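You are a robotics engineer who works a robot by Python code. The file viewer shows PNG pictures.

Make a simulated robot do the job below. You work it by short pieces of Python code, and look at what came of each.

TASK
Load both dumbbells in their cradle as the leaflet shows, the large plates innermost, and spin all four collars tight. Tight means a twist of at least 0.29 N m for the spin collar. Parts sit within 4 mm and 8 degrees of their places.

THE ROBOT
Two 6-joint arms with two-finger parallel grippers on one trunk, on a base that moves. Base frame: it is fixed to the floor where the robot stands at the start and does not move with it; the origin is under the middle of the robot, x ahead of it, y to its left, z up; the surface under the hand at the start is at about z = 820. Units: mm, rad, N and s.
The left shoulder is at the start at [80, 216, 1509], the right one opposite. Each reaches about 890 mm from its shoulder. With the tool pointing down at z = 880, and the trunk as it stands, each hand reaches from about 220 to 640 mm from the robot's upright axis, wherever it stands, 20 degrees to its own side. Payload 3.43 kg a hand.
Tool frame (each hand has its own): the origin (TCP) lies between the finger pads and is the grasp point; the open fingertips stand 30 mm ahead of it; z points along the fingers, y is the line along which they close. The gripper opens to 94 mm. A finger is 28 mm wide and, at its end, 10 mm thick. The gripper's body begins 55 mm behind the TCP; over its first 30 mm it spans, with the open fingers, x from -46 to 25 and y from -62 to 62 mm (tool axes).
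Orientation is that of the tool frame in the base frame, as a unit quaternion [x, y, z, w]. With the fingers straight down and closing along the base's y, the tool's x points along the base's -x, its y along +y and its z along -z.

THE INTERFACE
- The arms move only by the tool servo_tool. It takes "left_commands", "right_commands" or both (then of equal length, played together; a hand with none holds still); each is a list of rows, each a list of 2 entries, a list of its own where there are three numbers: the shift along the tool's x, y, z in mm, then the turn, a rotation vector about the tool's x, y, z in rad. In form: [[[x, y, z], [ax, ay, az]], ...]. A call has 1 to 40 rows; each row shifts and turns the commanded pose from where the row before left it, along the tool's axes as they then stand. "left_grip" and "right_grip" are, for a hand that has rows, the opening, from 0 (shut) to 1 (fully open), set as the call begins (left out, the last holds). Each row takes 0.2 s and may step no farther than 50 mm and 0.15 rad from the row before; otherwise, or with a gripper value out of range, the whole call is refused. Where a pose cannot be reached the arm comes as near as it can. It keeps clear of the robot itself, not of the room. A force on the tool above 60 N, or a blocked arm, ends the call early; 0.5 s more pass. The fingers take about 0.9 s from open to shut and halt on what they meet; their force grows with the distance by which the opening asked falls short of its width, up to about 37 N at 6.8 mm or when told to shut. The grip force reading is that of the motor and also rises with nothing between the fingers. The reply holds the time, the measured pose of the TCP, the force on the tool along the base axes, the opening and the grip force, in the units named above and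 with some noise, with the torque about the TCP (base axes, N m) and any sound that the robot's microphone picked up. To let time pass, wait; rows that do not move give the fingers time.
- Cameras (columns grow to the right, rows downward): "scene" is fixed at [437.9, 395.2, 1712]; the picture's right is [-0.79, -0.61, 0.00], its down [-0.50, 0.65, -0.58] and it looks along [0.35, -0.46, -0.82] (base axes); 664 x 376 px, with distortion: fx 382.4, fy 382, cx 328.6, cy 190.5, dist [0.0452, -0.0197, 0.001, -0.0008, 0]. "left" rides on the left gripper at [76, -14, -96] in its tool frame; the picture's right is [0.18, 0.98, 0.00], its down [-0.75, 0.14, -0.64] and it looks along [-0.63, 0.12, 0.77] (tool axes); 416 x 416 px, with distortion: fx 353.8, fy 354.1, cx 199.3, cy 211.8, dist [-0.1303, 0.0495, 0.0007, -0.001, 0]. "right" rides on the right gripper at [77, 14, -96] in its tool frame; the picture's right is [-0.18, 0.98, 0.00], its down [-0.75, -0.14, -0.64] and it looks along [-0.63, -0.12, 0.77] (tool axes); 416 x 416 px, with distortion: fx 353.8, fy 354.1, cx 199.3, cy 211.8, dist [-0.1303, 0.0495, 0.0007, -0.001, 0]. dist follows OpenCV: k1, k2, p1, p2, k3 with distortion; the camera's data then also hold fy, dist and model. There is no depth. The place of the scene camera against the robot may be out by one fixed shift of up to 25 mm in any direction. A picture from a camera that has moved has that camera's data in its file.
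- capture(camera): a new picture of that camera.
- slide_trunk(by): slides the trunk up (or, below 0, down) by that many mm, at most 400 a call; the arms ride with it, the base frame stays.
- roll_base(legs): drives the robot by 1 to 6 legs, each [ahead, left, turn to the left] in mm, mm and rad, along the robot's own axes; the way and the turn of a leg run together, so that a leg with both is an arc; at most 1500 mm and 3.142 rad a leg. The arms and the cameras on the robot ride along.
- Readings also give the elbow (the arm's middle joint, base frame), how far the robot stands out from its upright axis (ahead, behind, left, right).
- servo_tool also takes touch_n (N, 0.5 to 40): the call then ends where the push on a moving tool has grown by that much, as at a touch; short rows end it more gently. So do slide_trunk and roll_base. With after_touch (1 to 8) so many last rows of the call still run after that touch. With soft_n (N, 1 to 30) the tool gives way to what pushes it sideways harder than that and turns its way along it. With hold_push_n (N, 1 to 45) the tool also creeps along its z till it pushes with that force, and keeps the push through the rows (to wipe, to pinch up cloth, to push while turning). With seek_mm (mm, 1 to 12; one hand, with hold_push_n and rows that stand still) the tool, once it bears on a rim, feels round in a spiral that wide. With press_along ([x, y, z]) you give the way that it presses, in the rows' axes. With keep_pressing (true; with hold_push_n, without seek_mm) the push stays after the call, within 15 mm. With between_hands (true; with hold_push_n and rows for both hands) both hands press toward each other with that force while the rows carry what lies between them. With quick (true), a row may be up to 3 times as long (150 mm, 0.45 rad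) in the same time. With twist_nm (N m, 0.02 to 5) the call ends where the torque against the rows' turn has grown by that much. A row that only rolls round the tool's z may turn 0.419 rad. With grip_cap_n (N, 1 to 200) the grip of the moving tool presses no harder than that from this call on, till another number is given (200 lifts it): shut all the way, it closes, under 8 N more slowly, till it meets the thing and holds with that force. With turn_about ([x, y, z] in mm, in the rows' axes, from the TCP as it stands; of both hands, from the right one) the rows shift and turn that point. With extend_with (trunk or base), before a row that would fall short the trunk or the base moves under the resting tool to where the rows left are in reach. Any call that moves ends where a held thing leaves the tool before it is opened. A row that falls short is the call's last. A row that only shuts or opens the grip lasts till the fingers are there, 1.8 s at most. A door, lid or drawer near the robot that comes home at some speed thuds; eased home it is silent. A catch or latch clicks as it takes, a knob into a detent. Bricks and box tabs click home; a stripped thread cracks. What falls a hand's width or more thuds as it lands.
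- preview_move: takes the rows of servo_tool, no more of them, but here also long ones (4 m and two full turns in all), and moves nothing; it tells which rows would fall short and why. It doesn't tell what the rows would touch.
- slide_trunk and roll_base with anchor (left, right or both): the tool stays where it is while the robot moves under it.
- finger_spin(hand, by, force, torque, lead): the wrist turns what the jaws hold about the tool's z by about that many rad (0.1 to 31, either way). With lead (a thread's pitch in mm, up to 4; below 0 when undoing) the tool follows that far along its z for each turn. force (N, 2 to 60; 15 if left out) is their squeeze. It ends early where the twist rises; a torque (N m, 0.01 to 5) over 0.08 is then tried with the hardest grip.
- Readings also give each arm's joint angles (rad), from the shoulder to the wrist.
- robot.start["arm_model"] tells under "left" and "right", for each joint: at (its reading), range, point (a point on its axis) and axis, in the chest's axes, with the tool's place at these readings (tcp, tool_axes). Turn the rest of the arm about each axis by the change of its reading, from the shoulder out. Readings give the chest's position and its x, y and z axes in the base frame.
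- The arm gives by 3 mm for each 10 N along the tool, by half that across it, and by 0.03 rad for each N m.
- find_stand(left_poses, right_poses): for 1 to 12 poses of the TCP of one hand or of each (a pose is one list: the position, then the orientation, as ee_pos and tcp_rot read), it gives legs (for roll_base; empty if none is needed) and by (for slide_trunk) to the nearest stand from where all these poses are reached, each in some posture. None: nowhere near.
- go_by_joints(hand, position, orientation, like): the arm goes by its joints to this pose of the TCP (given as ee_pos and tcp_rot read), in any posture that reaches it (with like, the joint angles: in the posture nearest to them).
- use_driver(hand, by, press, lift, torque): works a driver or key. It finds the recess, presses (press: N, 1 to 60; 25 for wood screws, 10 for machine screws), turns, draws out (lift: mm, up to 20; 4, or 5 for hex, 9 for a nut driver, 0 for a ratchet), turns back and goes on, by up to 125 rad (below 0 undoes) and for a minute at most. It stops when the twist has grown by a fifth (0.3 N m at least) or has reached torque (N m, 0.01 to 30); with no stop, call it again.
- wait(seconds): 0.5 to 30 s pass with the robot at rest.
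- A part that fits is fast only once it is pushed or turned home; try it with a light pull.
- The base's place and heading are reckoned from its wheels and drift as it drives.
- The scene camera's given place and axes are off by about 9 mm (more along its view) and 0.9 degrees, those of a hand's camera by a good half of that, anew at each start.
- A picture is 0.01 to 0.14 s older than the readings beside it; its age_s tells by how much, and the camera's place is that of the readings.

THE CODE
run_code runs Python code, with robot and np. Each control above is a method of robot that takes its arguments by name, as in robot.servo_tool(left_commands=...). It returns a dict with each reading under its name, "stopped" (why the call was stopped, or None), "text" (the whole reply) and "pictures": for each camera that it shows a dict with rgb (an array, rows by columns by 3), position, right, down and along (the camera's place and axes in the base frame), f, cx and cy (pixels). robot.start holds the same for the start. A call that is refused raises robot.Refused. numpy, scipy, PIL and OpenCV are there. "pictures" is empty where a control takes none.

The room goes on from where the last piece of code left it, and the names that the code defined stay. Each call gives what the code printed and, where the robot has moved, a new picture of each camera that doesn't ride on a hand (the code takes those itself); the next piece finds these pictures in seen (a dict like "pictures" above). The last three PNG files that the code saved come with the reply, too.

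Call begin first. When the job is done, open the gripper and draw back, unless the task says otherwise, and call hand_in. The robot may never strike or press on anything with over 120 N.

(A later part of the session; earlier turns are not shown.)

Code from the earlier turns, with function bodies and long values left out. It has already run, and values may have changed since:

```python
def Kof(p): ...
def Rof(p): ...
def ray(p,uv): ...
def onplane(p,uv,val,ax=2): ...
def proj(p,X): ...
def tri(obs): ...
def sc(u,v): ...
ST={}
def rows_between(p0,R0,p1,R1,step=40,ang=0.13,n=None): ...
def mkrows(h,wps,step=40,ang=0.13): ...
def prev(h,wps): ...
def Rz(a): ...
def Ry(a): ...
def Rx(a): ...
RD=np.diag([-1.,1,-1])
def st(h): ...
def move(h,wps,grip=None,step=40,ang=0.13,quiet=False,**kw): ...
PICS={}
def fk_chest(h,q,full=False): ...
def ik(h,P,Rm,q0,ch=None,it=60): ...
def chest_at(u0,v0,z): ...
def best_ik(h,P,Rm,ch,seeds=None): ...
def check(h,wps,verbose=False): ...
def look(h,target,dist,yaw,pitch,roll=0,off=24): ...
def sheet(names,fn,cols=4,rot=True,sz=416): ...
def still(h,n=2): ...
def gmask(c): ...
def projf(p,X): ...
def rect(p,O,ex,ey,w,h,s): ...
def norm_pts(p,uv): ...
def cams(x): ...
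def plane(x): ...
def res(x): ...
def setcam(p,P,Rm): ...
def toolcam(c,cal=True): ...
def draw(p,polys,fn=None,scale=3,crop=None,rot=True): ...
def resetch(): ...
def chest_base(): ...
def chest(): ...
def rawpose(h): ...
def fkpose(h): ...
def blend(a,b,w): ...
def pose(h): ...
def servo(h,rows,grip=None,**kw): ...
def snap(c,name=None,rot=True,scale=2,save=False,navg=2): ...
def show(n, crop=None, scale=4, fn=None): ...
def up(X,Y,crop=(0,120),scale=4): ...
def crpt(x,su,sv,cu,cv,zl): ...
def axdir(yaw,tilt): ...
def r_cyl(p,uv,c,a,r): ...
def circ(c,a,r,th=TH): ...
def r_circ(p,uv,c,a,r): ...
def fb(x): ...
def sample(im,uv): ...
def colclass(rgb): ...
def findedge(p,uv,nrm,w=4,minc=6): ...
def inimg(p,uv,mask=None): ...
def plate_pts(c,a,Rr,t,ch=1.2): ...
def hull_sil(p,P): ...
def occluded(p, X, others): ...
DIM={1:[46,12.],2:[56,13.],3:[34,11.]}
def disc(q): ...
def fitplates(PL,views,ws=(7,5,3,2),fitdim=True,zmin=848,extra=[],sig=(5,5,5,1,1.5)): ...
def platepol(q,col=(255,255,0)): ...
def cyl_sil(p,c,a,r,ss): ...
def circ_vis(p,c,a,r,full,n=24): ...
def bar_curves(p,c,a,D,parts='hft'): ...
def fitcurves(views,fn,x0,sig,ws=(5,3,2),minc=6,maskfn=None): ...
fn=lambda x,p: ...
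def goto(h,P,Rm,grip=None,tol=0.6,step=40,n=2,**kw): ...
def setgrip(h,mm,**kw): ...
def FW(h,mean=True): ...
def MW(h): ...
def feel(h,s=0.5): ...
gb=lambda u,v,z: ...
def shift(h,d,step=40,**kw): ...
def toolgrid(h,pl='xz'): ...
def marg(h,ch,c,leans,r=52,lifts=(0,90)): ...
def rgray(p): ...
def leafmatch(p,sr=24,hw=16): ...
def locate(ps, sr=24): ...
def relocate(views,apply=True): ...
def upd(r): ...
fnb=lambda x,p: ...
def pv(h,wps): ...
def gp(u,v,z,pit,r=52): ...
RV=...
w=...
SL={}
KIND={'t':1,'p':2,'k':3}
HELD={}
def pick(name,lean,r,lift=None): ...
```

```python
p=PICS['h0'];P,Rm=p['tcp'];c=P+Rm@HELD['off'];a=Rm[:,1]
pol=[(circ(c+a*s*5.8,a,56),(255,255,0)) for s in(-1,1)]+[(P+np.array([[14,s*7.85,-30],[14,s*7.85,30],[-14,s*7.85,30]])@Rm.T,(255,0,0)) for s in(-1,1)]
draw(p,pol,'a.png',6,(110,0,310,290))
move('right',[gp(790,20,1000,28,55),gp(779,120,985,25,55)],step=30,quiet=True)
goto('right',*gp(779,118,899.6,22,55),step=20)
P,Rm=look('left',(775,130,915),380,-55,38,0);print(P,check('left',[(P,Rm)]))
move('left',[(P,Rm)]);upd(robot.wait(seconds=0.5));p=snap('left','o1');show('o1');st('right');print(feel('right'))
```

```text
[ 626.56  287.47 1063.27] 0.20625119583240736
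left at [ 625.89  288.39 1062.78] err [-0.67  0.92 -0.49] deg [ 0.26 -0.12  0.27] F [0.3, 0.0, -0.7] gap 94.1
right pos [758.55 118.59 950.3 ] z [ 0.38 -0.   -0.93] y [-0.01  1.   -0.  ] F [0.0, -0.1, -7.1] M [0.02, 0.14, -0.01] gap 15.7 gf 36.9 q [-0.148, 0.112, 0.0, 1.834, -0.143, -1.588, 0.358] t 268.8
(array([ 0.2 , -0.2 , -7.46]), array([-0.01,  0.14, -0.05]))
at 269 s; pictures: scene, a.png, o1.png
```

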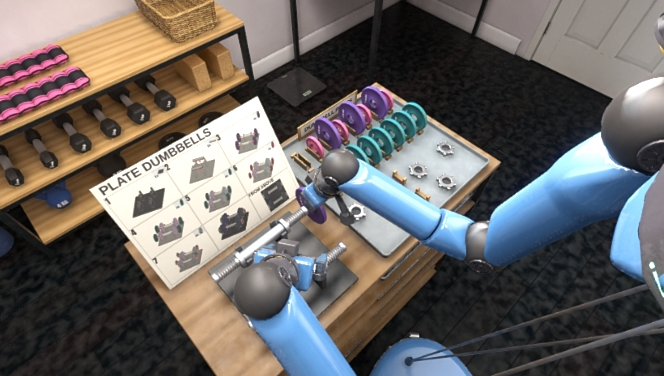

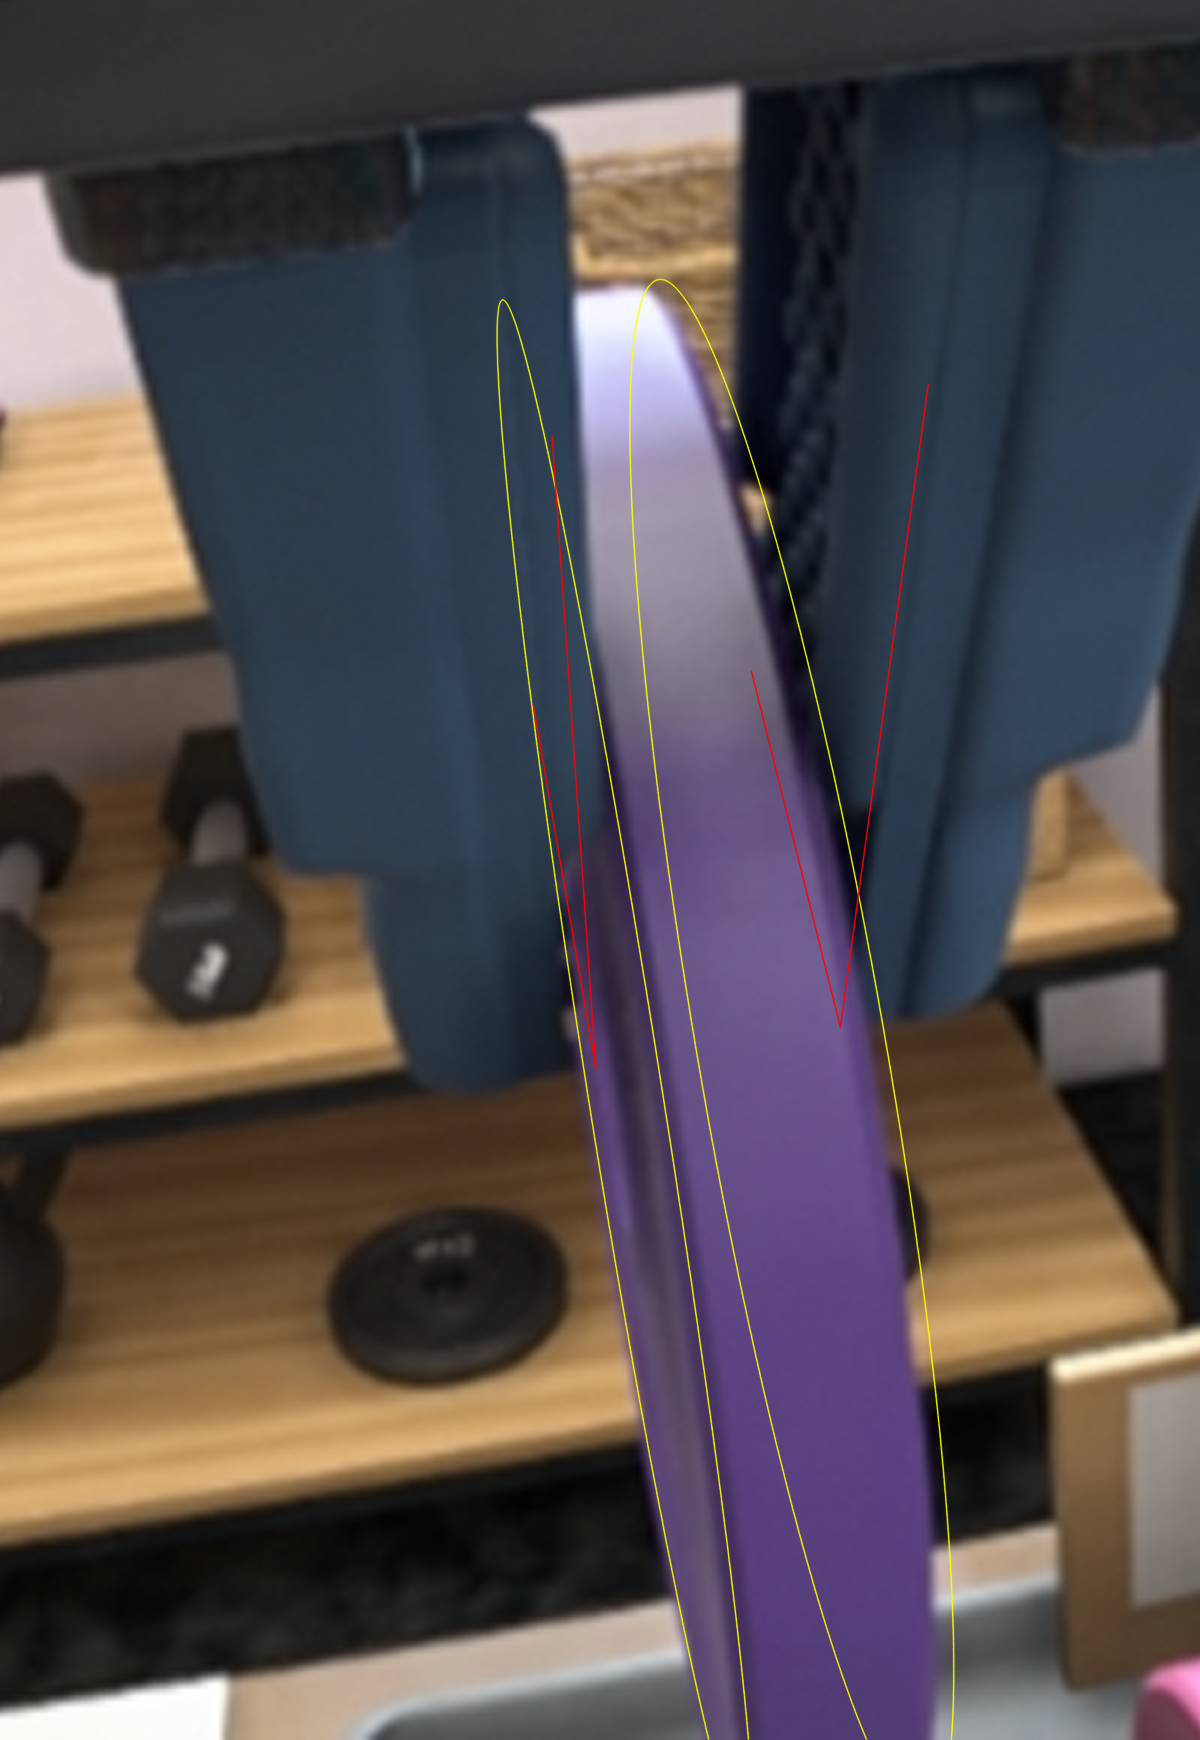

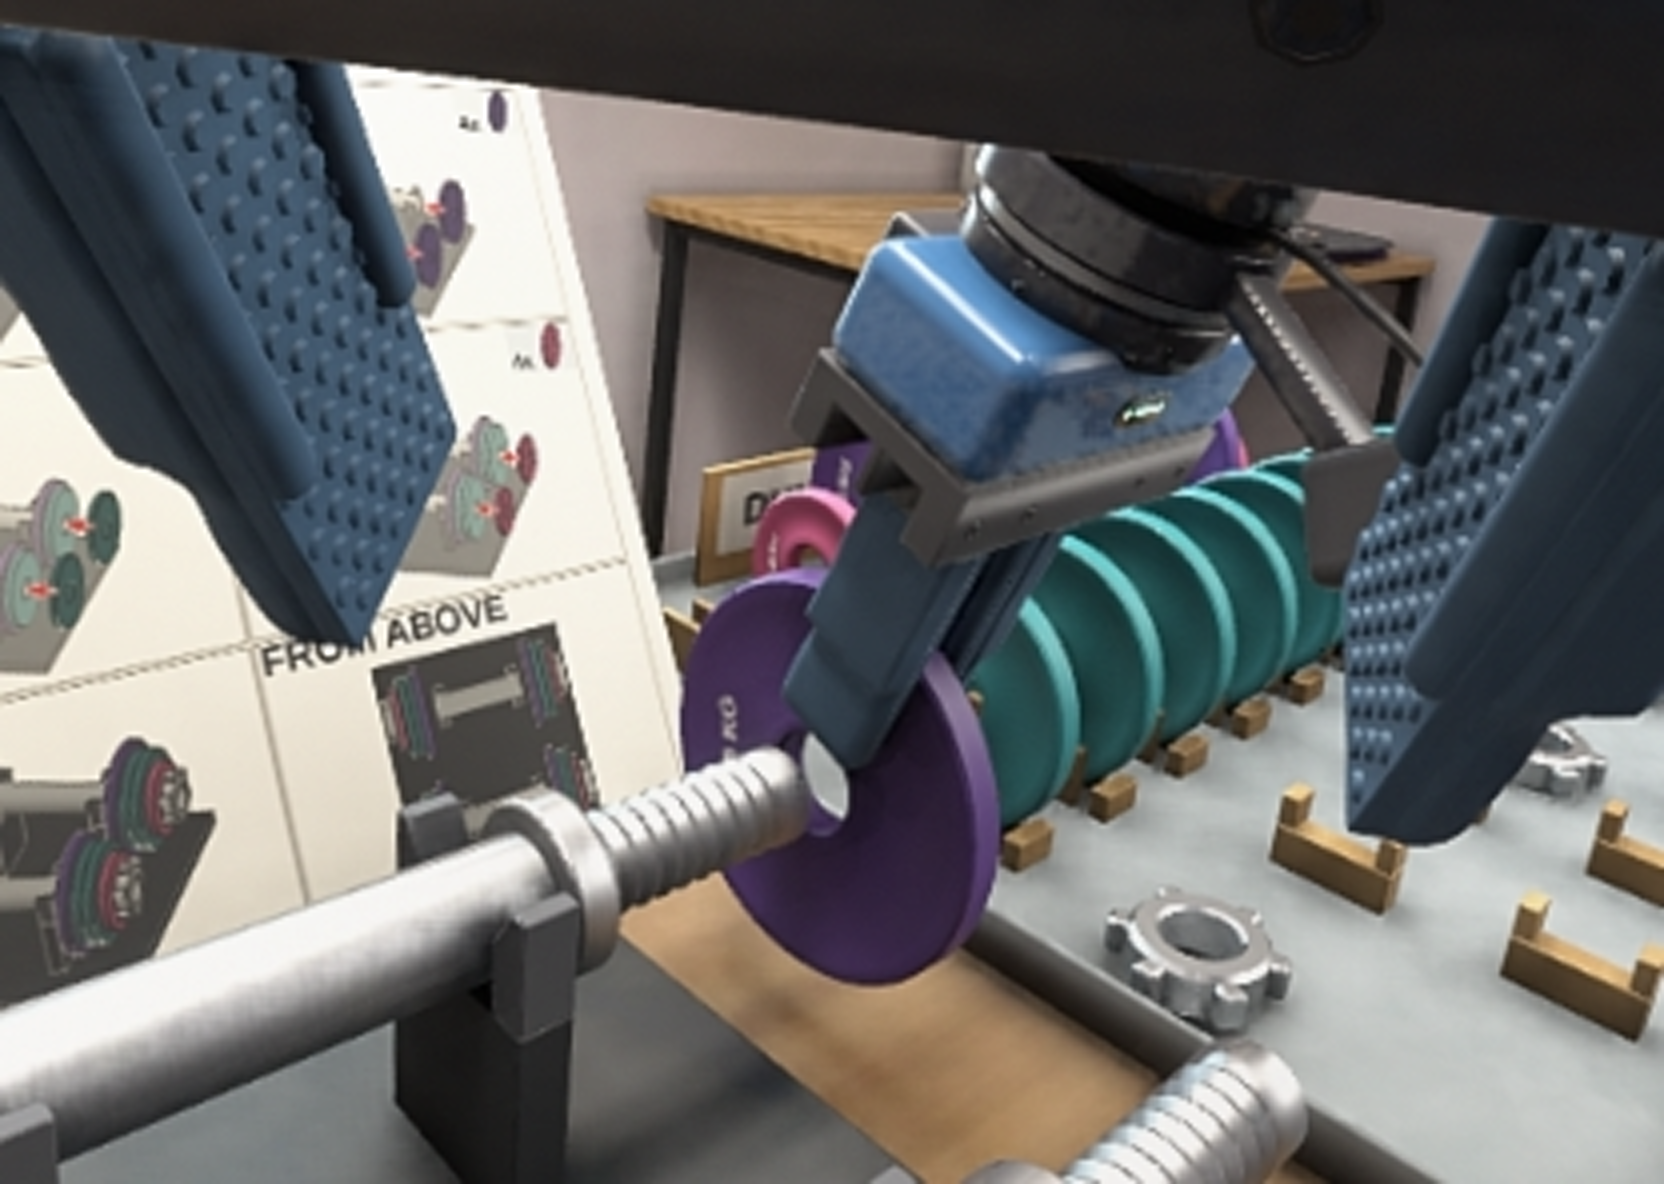

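```python
def heldc():
    P,Rm=pose('right');return P+Rm@HELD['off'],Rm[:,1]
c,a=heldc();print('reckoned',c,a)
p=PICS['o1'];q=dict(k=2,c=c.copy(),yaw=0,tilt=0)
print(fitplates([q],[p],ws=(4,3,2),fitdim=False,zmin=0,sig=(5,0.3,5,1,1)),q)
x,info=fitcurves([p],lambda x,p:[c for c in bar_curves(p,x[:3],axdir(x[3],0),[14,21.5,12.3,60,70.5,138.5],'ft')[8-1:] ] if False else bar_curves(p,x[:3],axdir(x[3],0),[14,21.5,12.3,60,70.5,138.5],'hft'),[779,274.6,899.6,0.2],[1,1,0.3,0.3]);print(x,info)
draw(p,platepol(q)+[(circ(q['c']+[0,5.7,0],a,13.5),(0,255,0))]+[(c,(255,0,0)) for c in bar_curves(p,x[:3],axdir(x[3],0),[14,21.5,12.3,60,70.5,138.5],'hft')],'a.png',7,(140,30,330,180));
```

```text
reckoned [779.08 118.59 899.27] [-0.  1. -0.]
([58], np.float64(0.0957173259045746)) {'k': 2, 'c': array([778.79, 118.57, 900.14]), 'yaw': np.float64(0.03420520828838522), 'tilt': np.float64(-0.05958436567395074)}
[780.03 271.83 899.65   0.12] (91, 0.33)
at 269 s; pictures: a.png
```

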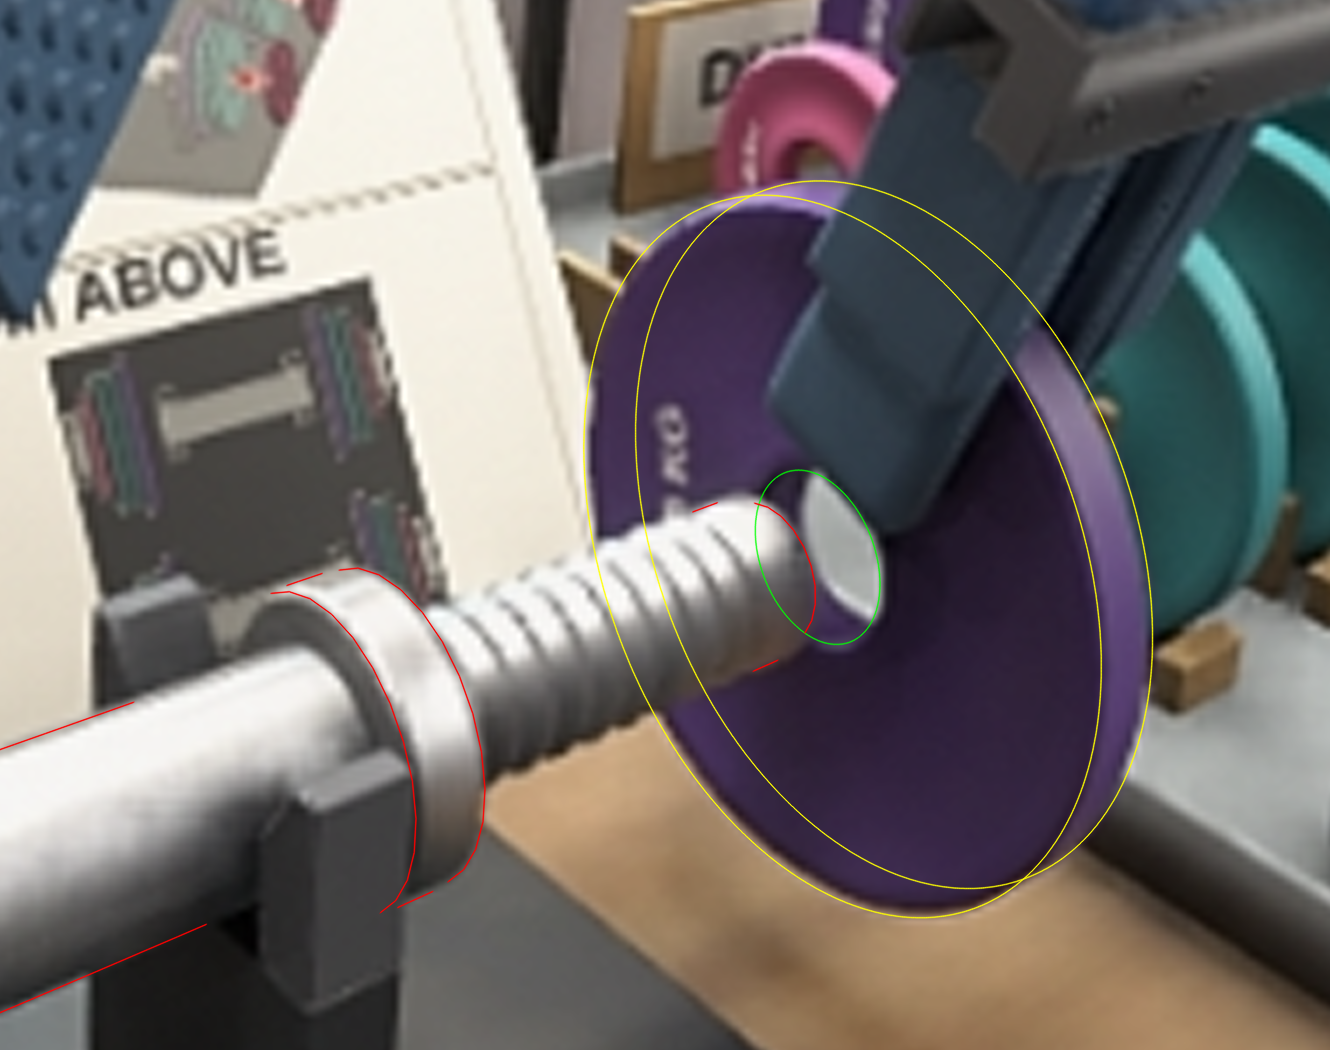

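```python
shift('right',[0.5,0,0])
F0,M0=feel('right')
for d in(8,4,4,4,6,8):
    r=shift('right',[0,d,0],step=2,touch_n=4);F,M=feel('right');print(heldc()[0],F-F0,M-M0)
    if r['stopped']: break
```

```text
[779.   126.22 899.36] [ 0.14 -0.13 -0.61] [-0.01  0.01 -0.03]
[779.22 129.89 899.16] [ 0.24  0.14 -0.51] [-0.04 -0.01 -0.04]
STOPPED: stopped in row 2 (right hand): the force on the tool changed by as much as was asked; the commanded pose now lies on the row's line, as far along as the tool got
  * stopped in row 2 (right hand) the force on the tool changed by as much as was asked; the commanded pose now lies on the row's line, as far along as the tool got
[778.75 133.29 900.24] [-0.61 -1.91  0.05] [-0.05  0.   -0.05]
at 275 s; pictures: scene
```

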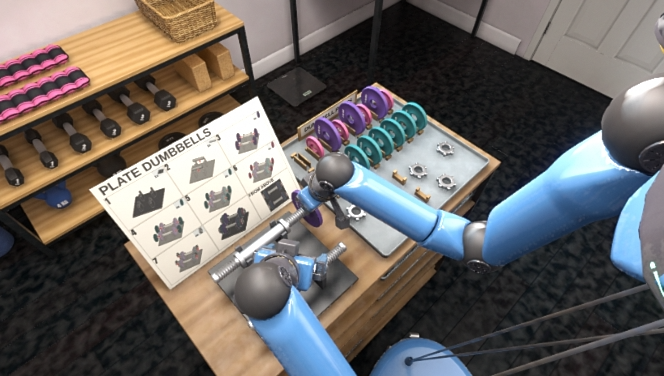

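```python
F0=np.array([0.3,-0.1,-7.7])
shift('right',[-0.5,0,0.5])
for d in(2,2,3,4):
    r=shift('right',[0,d,0],step=1,touch_n=7);F,M=feel('right');print(heldc()[0],F-F0,M-M0)
    if r['stopped']: break
```

```text
[778.34 132.94 900.23] [-1.04 -2.64  1.27] [-0.08 -0.01 -0.09]
[778.91 134.29 900.71] [-0.76 -4.72  3.25] [-0.2  -0.02 -0.14]
[777.7  139.57 900.81] [-1.15  0.16  4.58] [-0.   -0.09 -0.01]
STOPPED: stopped in row 4 (right hand): the force on the tool changed by as much as was asked; the commanded pose now lies on the row's line, as far along as the tool got
  * stopped in row 4 (right hand) the force on the tool changed by as much as was asked; the commanded pose now lies on the row's line, as far along as the tool got
[778.48 142.6  901.79] [-1.22  0.88  2.64] [0.05 0.01 0.  ]
at 282 s; pictures: scene
```

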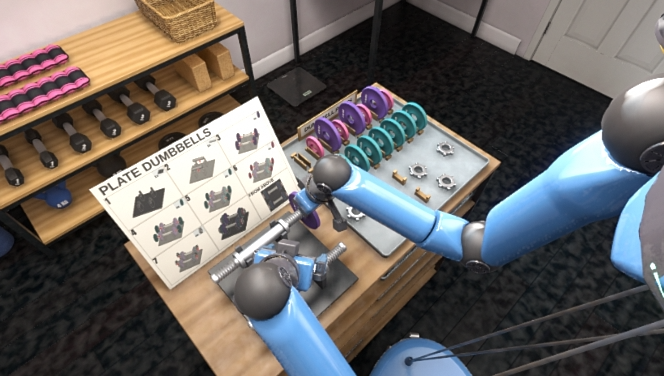

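```python
def servo(h,rows,grip=None,**kw):
    a={h+'_commands':rows}
    if grip is not None: a[h+'_grip']=grip
    r=upd(robot.servo_tool(**a,**kw))
    if r['stopped']: print('STOPPED:',r['stopped'][:85])
    for k in r:
        if k not in robot.start and 'joints allow' not in k and 'mean force' not in k and not k.startswith('stopped'): print('  *',k,r[k])
    return r
shift('right',[-0.4,0,1.3]);F,M=feel('right');print(heldc()[0],F-F0,M-M0)
for d in(4,6,8,8):
    r=shift('right',[0,d,0],step=2,touch_n=7);F,M=feel('right');print(heldc()[0],F-F0,M-M0)
    if r['stopped']: break
p=snap('left','o1');show('o1',(80,200,330,380),5)
```

```text
[778.56 141.34 901.82] [-0.68  0.29  0.87] [-0.03  0.01  0.  ]
[778.08 145.03 900.92] [-1.   -0.53  1.88] [-0.05 -0.05 -0.05]
[778.   151.36 901.96] [-0.61  0.2   0.46] [-0.06 -0.03 -0.01]
[778.54 159.02 901.95] [-0.59 -0.24  2.34] [-0.01  0.02 -0.06]
[778.09 167.34 901.68] [-0.52  0.13  0.3 ] [-0.06 -0.02 -0.01]
at 289 s; pictures: scene, o1.png
```

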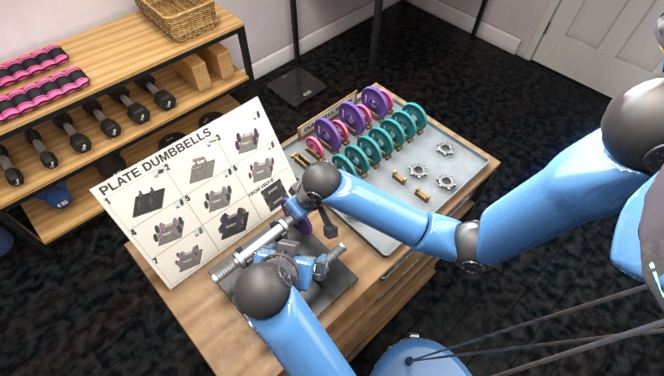

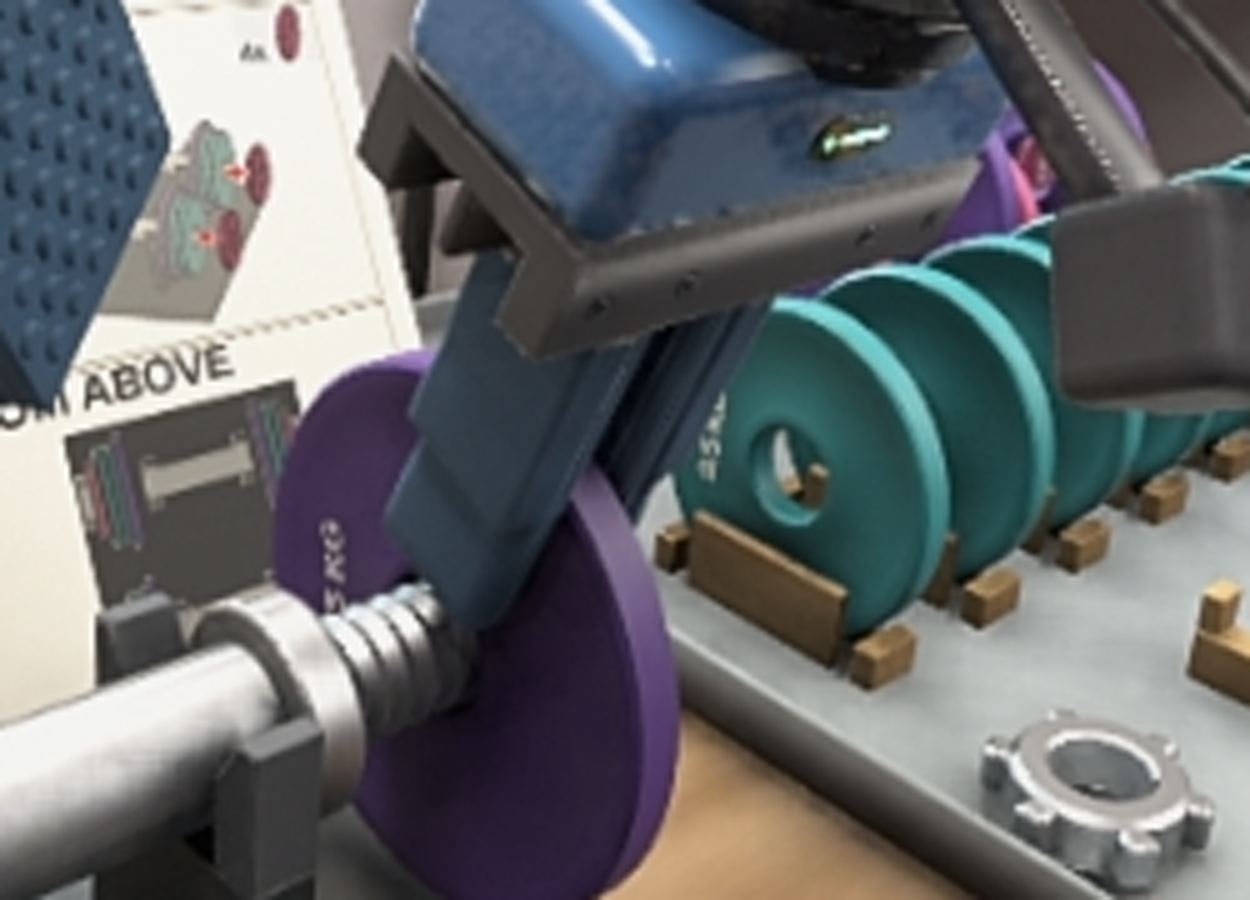

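```python
shift('right',[0,0,0.3])
for d in(14,10,12):
    r=shift('right',[0,d,0],step=2,touch_n=6);F,M=feel('right');print(heldc()[0],F-F0,M-M0)
    if r['stopped']: break
p=snap('left','o1');show('o1',(80,200,330,380),5)
```

```text
[778.43 182.01 902.35] [-0.24  0.03  0.37] [-0.06 -0.04 -0.04]
[777.83 191.18 901.72] [-0.59 -0.03  0.2 ] [-0.02 -0.02 -0.04]
[778.43 201.36 902.59] [-0.92 -3.78  0.69] [-0.14  0.01 -0.07]
at 296 s; pictures: scene, o1.png
```

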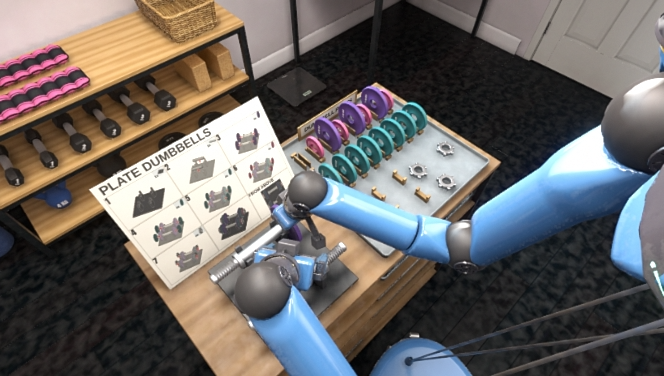

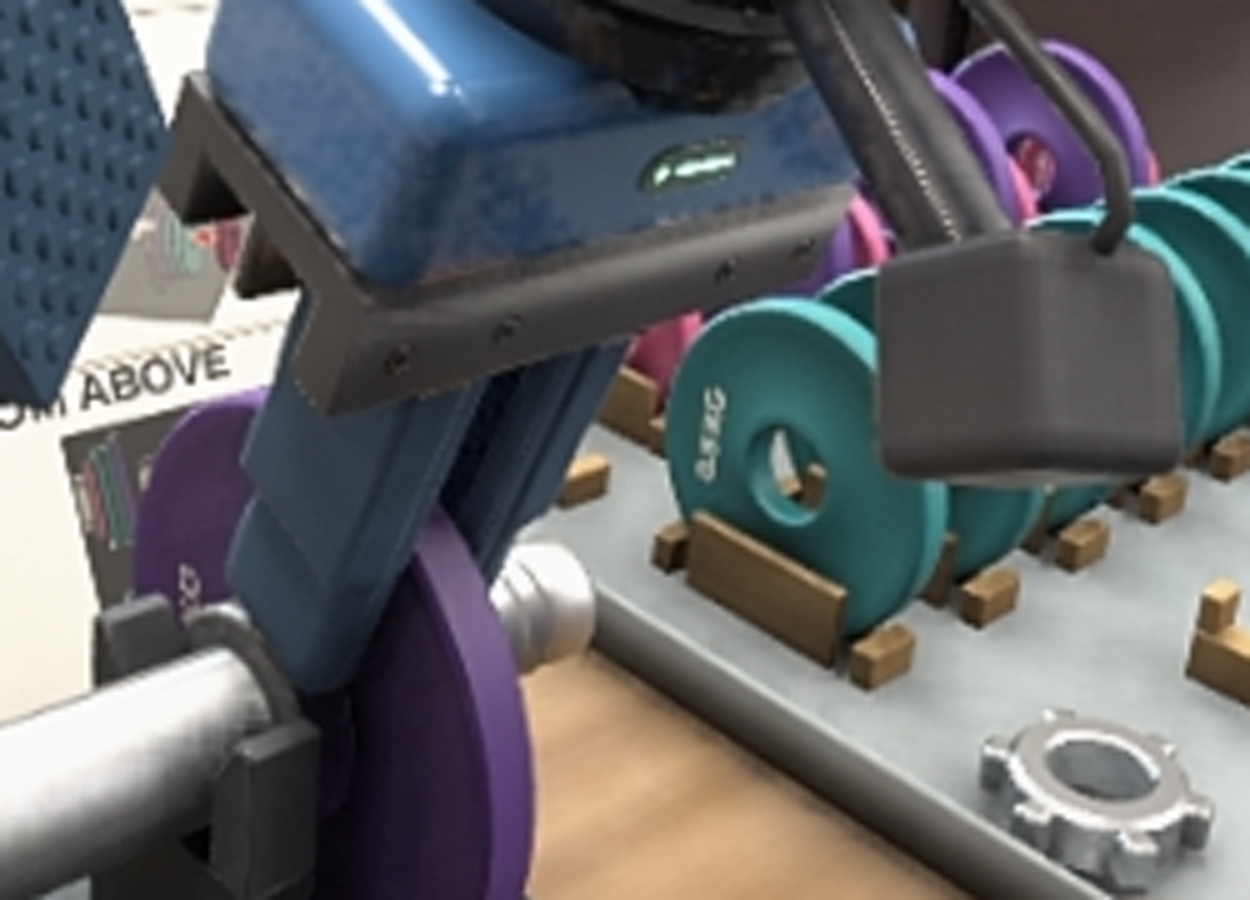

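```python
shift('right',[0,-0.8,-2.0]);print(feel('right'))
setgrip('right',24);print(feel('right'))
P,Rm=pose('right');shift('right',-45*Rm[:,2],step=10);shift('right',[0,0,25]);print(feel('right'))
p=snap('left','o1');show('o1',(80,200,330,416),5);snap('right','h0',save=True)
```

```text
(array([-0.1 , -3.77, -4.35]), array([-0.1 ,  0.12, -0.07]))
(array([ 0.26, -0.11, -0.05]), array([-0.02, -0.  ,  0.02]))
(array([-0.32, -0.55,  0.1 ]), array([-0.01, -0.  ,  0.01]))
at 302 s; pictures: scene, o1.png, h0.png
```

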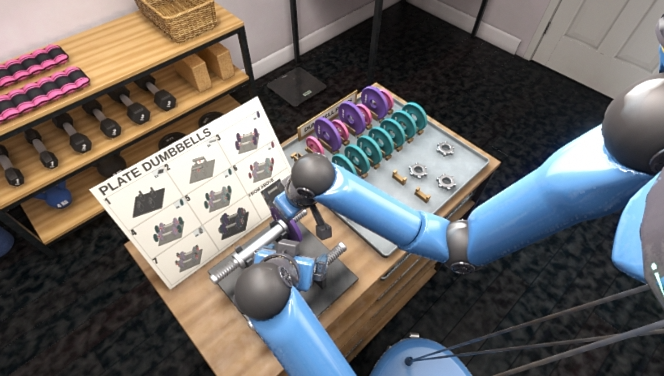

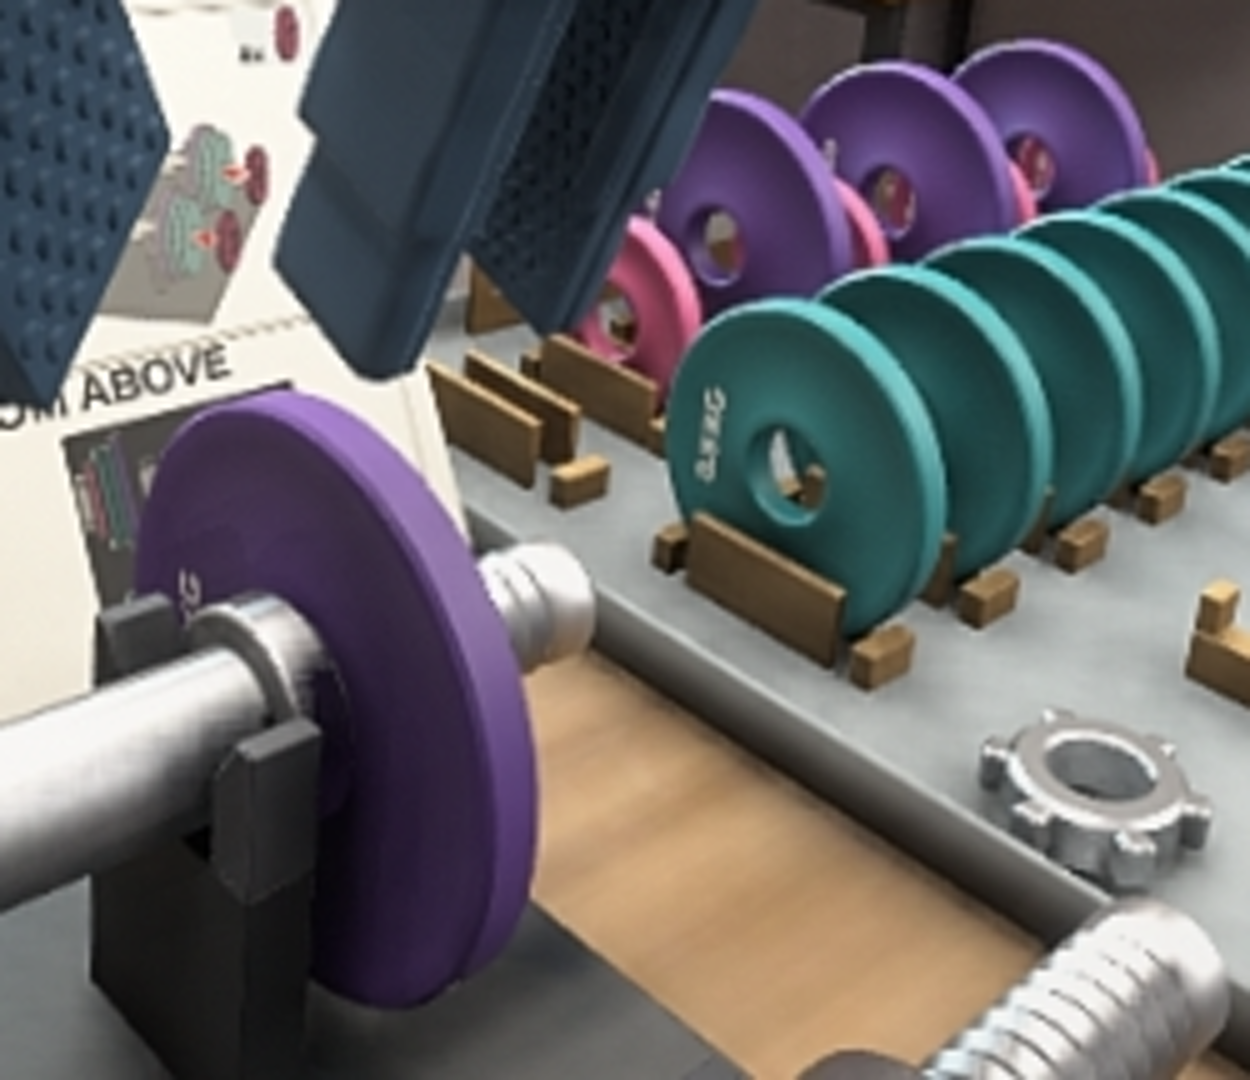

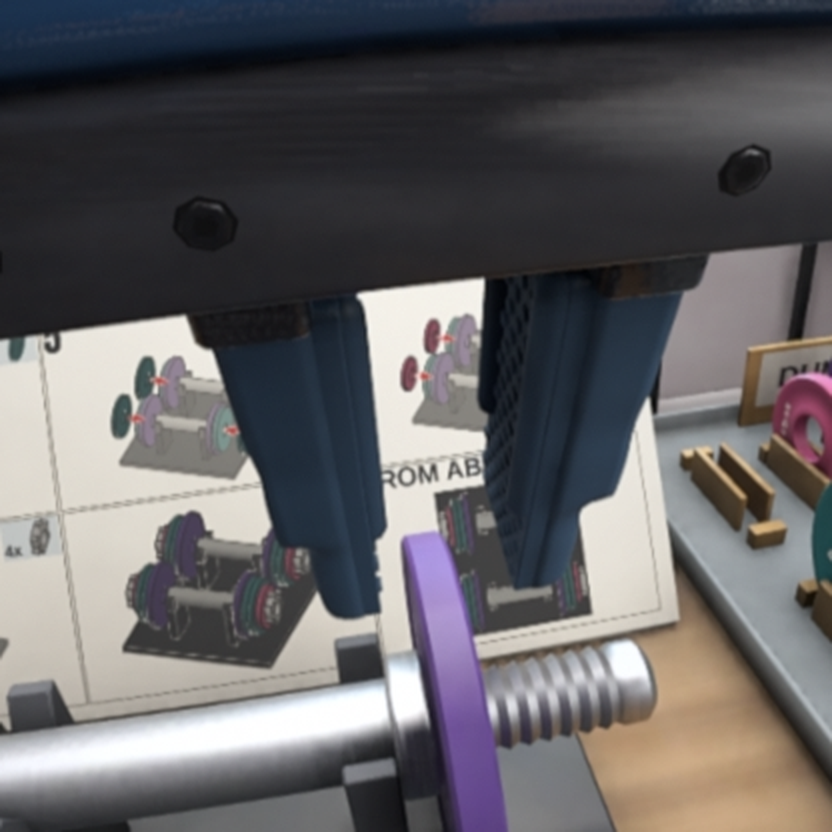

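```python
BD=[14,21.5,12.3,60,70.5,138.5]
BAR={'far':dict(u=778.3,v=277.,z=899.6),'near':dict(u=638.2,v=276.,z=899.6)}
def barshift(p,b,sg):
    B=BAR[b];a=np.array([0,1.,0])
    def fn(x,p):
        c=np.array([x[1],x[0],B['z']]);return cyl_sil(p,c,a,12.3,sg*np.linspace(129,134,5))+[circ_vis(p,c+a*sg*138.5,a,10.5,0.7,10)]
    return fitcurves([p],fn,[B['v'],B['u']],[3,1],ws=(6,3,2))
print(barshift(PICS['h0'],'far',-1))
q=dict(k=2,c=np.array([778.3,201,899]),yaw=0,tilt=0);print(fitplates([q],[PICS['h0'],PICS['o1']],ws=(4,3,2),fitdim=False,zmin=0,sig=(2,5,2,5,5)),q)
DZ={'z':902.1}
def carry(b,sg,lean,over=1028):
    B=BAR[b];r=HELD['off'][2];t=DIM[HELD['k']][1];v0=B['v']+sg*(138.5+t/2+14);c,_=heldc()
    w=[gp(790,min(c[1]+60,20),max(c[2],1000),30,r)]
    if sg>0: w+=[gp(750,110,over,32,r),gp(740,v0,over,30,r),gp(B['u'],v0,over-30 if b=='far' else over-40,lean+4,r)] if b=='far' else [gp(750,110,over,32,r),gp(720,v0,over,30,r),gp(B['u'],v0,over-40,lean+4,r)]
    else: w+=[gp(B['u'],v0,985,lean+4,r)]
    w+=[gp(B['u'],v0,DZ['z']+15,lean,r)]
    m=check('right',w);assert m>0.02,m
    move('right',w,step=35,quiet=True)
def holdat(c,lean,**kw):
    Rm=Ry(-lean)@RD;return goto('right',np.array(c)-Rm@HELD['off'],Rm,**kw)
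def thread(b,sg,lean,s_end,touch_end=False):
    # s_end: distance of the plate's centre from the bar's middle at which to stop
    B=BAR[b];t=DIM[HELD['k']][1];S=lambda:(heldc()[0][1]-B['v'])*sg
    holdat([B['u'],B['v']+sg*(138.5+t/2+5),DZ['z']],lean,step=12,tol=0.5)
    F0,M0=feel('right',1.2);log=[];nb=0
    while S()>s_end+0.8:
        s=S();d=min(4 if s>124+t/2 else 9,s-s_end)
        r=shift('right',[0,-sg*d,0],step=2,touch_n=6);F,M=feel('right');F=F-F0;s=S()
        log.append(np.r_[s,heldc()[0][[0,2]],F]);
        if touch_end and s<s_end+6 and (r['stopped'] or F[1]*sg>2.5): break
        cor=np.clip(np.where(np.abs(F)>0.9,F*0.25,0),-1.1,1.1)*[1,0,1]
        if r['stopped'] or F[1]*sg>4:
            nb+=1
            if nb>4: print(np.array(log));raise Exception('blocked')
            cor[1]=sg*0.8
        if np.abs(cor).max()>0: shift('right',cor)
    print(np.array(log));return F0
def release(gap=None):
    shift('right',[0,0,-1.8]);setgrip('right',gap or HELD['t']+8)
    P,Rm=pose('right');shift('right',-42*Rm[:,2],step=12);shift('right',[0,0,28]);F,M=feel('right');print('released',F)
move('left',[((660,640,1030),Rz(-15)@Ry(-35)@RD)],quiet=True)
pick('p1',32,55);carry('far',1,22);st('right')
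```

```text
(array([279.43, 779.04]), (19, 0.27))
([97], np.float64(0.21049624396924105)) {'k': 2, 'c': array([776.77, 201.15, 901.4 ]), 'yaw': np.float64(0.16391944135857053), 'tilt': np.float64(-0.37368052523854267)}
gripped p1 gap 16.0 F [-0.13 -0.46 -0.22] off [-1.13  0.   55.  ]
lifted [ 0.25 -0.16 -7.4 ] [ 0.    0.22 -0.01] 16.0
right pos [756.15 434.9  965.79] z [ 0.38 -0.   -0.93] y [-0.  1. -0.] F [-1.2, 0.2, -6.7] M [0.02, 0.19, 0.0] gap 16.0 gf 37.1 q [-0.675, 0.71, 0.0, 0.951, -0.309, -1.426, 0.922] t 323.4
at 323 s; pictures: scene
```

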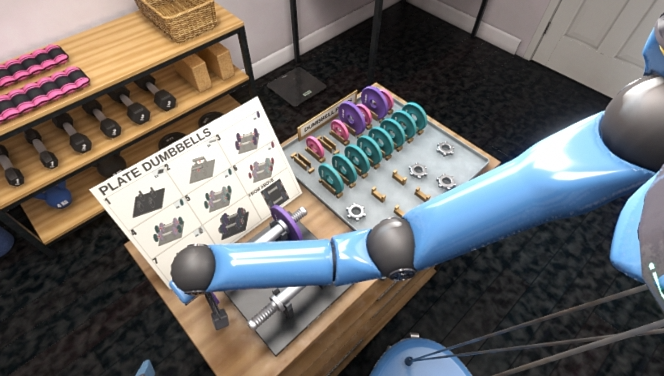

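```python
BAR['far']['v']=277.3
thread('far',1,22,74.5,True);release();snap('right','h1',save=True)
```

```text
[[144.76 779.24 902.11  -0.36   0.2    0.19]
 [141.   778.49 902.02  -0.74   0.92   0.44]
 [136.28 778.6  902.24  -0.68  -0.56   2.4 ]
 [133.54 778.3  902.93  -0.95  -0.5    0.49]
 [128.5  779.04 902.49  -1.21   0.64   1.17]
 [119.29 779.17 902.83  -0.41  -0.22  -0.05]
 [110.47 778.71 903.38  -0.05  -0.16   0.06]
 [102.24 778.91 902.98  -0.46  -0.13   0.13]
 [ 92.69 778.09 902.76  -0.24  -0.16  -0.34]
 [ 83.41 778.59 902.55  -0.68  -0.11   0.01]
 [ 76.68 778.24 903.12  -0.08   3.82   0.56]]
released [0.37 0.13 0.11]
at 351 s; pictures: scene, h1.png
```

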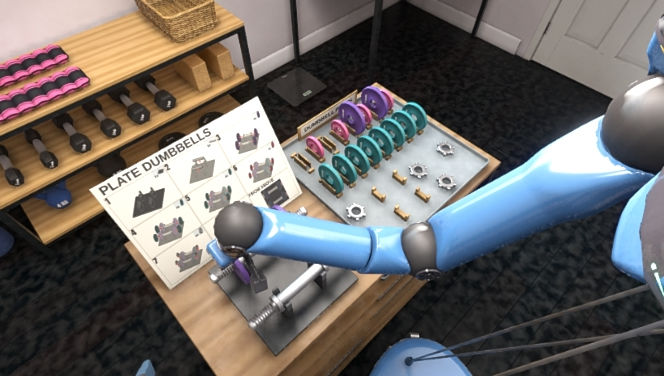

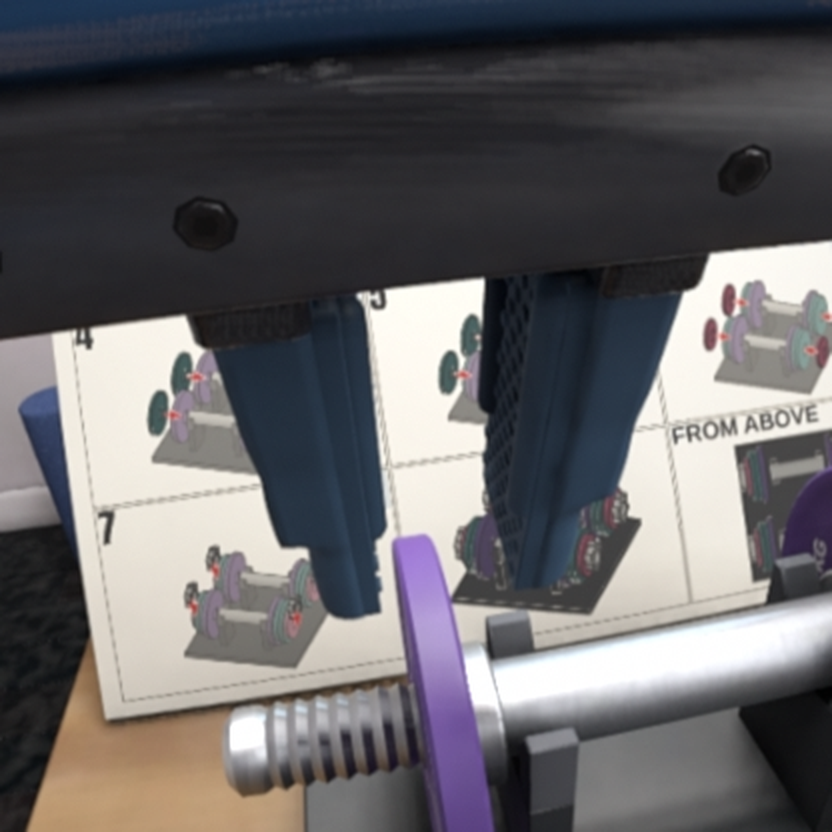

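```python
DZ['z']=902.7
print(barshift(PICS['h1'],'far',1))
pick('p2',33,55);carry('near',-1,27)
thread('near',-1,27,74.5,True);release();snap('right','h2',save=True);print(barshift(PICS['h2'],'near',-1))
```

```text
(array([275.92, 780.09]), (20, 0.38))
gripped p2 gap 15.8 F [-0.89  0.19 -0.09] off [-0.97  0.   55.35]
lifted [ 0.02  0.17 -7.67] [-0.02  0.26  0.  ] 15.8
[[145.1  639.16 903.17  -0.06   0.36   0.04]
 [140.82 639.24 903.94  -0.26  -0.15  -0.04]
 [137.42 639.18 902.58  -0.82   0.04  -0.94]
 [133.93 639.23 903.25  -0.32   0.21  -0.72]
 [129.88 639.57 902.61   0.09  -0.04  -0.16]
 [125.78 639.42 902.79  -0.38  -0.1    0.33]
 [116.2  639.06 902.49   0.17  -0.19   0.16]
 [107.7  639.48 903.25  -0.77   0.    -1.57]
 [ 98.98 639.54 903.27  -0.34   0.28   0.02]
 [ 89.78 639.94 903.11  -0.4   -0.27   0.31]
 [ 80.89 639.84 902.49  -0.2    0.01  -0.08]
 [ 75.8  639.07 902.11  -0.87  -3.84   0.42]]
released [-0.1  -0.07 -0.08]
(array([278.09, 640.33]), (20, 0.48))
at 395 s; pictures: scene, h2.png
```

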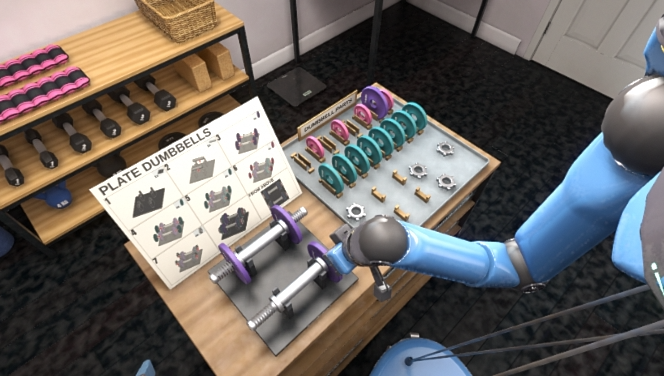

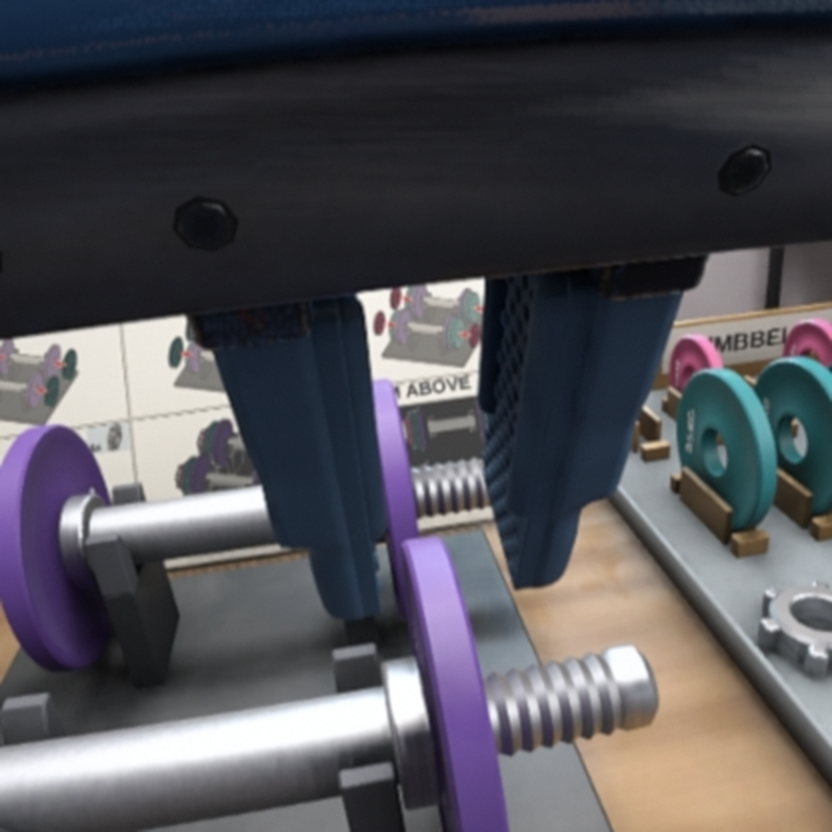

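```python
BAR['near'].update(v=276.5,u=638.8)
pick('p3',35,55);carry('near',1,20)
thread('near',1,20,74.5,True);release();snap('right','h3',save=True);print(barshift(PICS['h3'],'near',1))
```

```text
right at [ 918.42 -305.41 1022.4 ] err [2.17 0.29 2.35] deg [-0.15  0.07  0.42] F [-0.1, 0.7, -0.5] gap 26.9
gripped p3 gap 15.8 F [0.4  0.05 0.29] off [ 0.94  0.   55.63]
lifted [ 0.57 -0.06 -7.71] [-0.    0.25  0.03] 15.8
[[145.33 637.36 903.12  -0.13   0.06  -0.32]
 [141.85 637.51 903.25  -1.28   1.87  -0.18]
 [137.11 637.97 903.36  -0.43   0.13  -0.99]
 [133.01 637.94 903.07   0.13   0.37  -0.97]
 [128.96 637.44 902.64   0.22  -0.42  -0.29]
 [120.17 637.18 903.04  -0.01   0.08  -0.53]
 [111.9  636.92 902.97   0.09  -0.09  -0.16]
 [102.24 637.   903.06  -0.13  -0.09  -0.56]
 [ 93.32 636.48 902.84   0.02  -0.1   -0.8 ]
 [ 84.52 636.42 902.63  -0.56   0.27  -0.96]
 [ 76.37 637.19 902.95  -0.24   2.72   0.15]]
released [0.1  0.07 0.  ]
(array([275.5, 639.1]), (18, 0.3))
at 443 s; pictures: scene, h3.png
```

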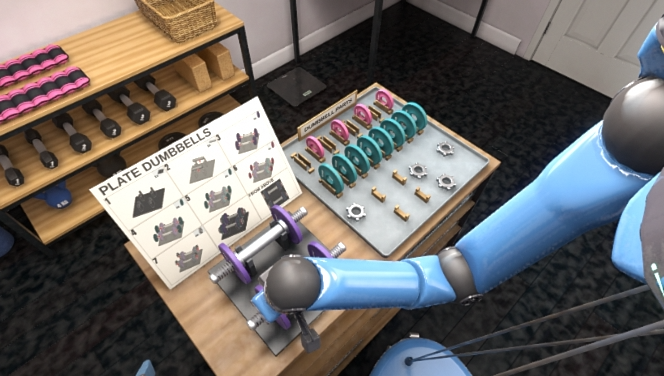

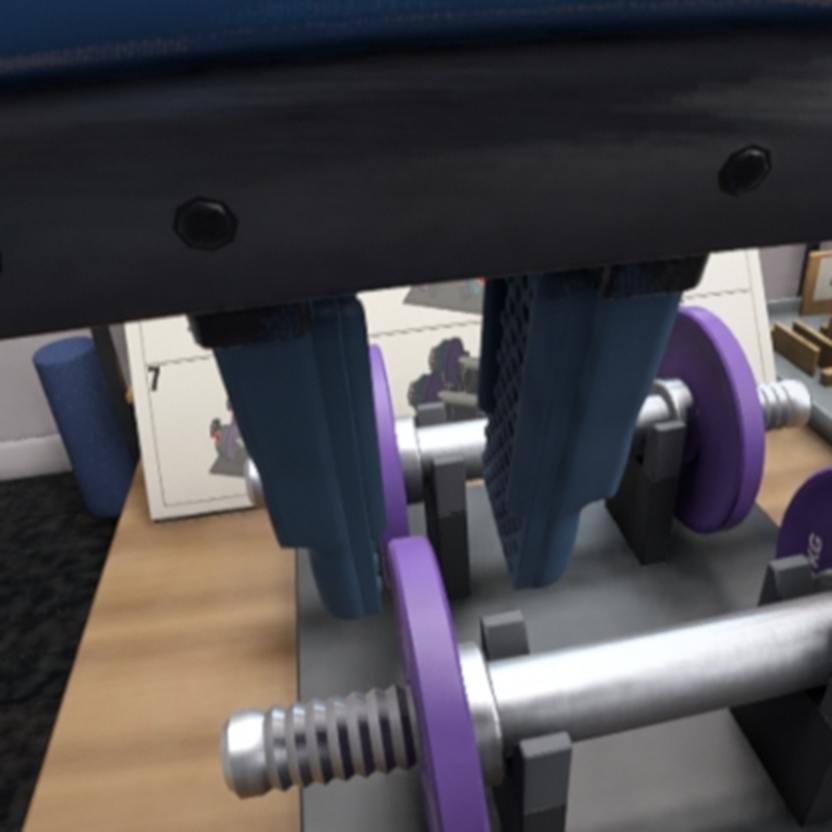

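```python
BAR['far'].update(v=277.5,u=778.4);BAR['near'].update(v=276.7,u=638.4)
move('right',[((650,350,1050),Ry(-27)@RD)],quiet=True)
pick('t0',26,60);p=snap('right','h0');P,Rm=p['tcp'];c=P+Rm@HELD['off']
draw(p,[(circ(c+Rm[:,1]*s*5,Rm[:,1],48),(255,255,0)) for s in(-1,1)],'a.png',4,(110,0,310,290));
```

```text
gripped t0 gap 10.2 F [-0.14 -0.46 -0.04] off [-0.49  0.   60.3 ]
lifted [ 0.3  -0.01 -4.97] [ 0.02  0.16 -0.05] 10.2
at 456 s; pictures: scene, a.png
```

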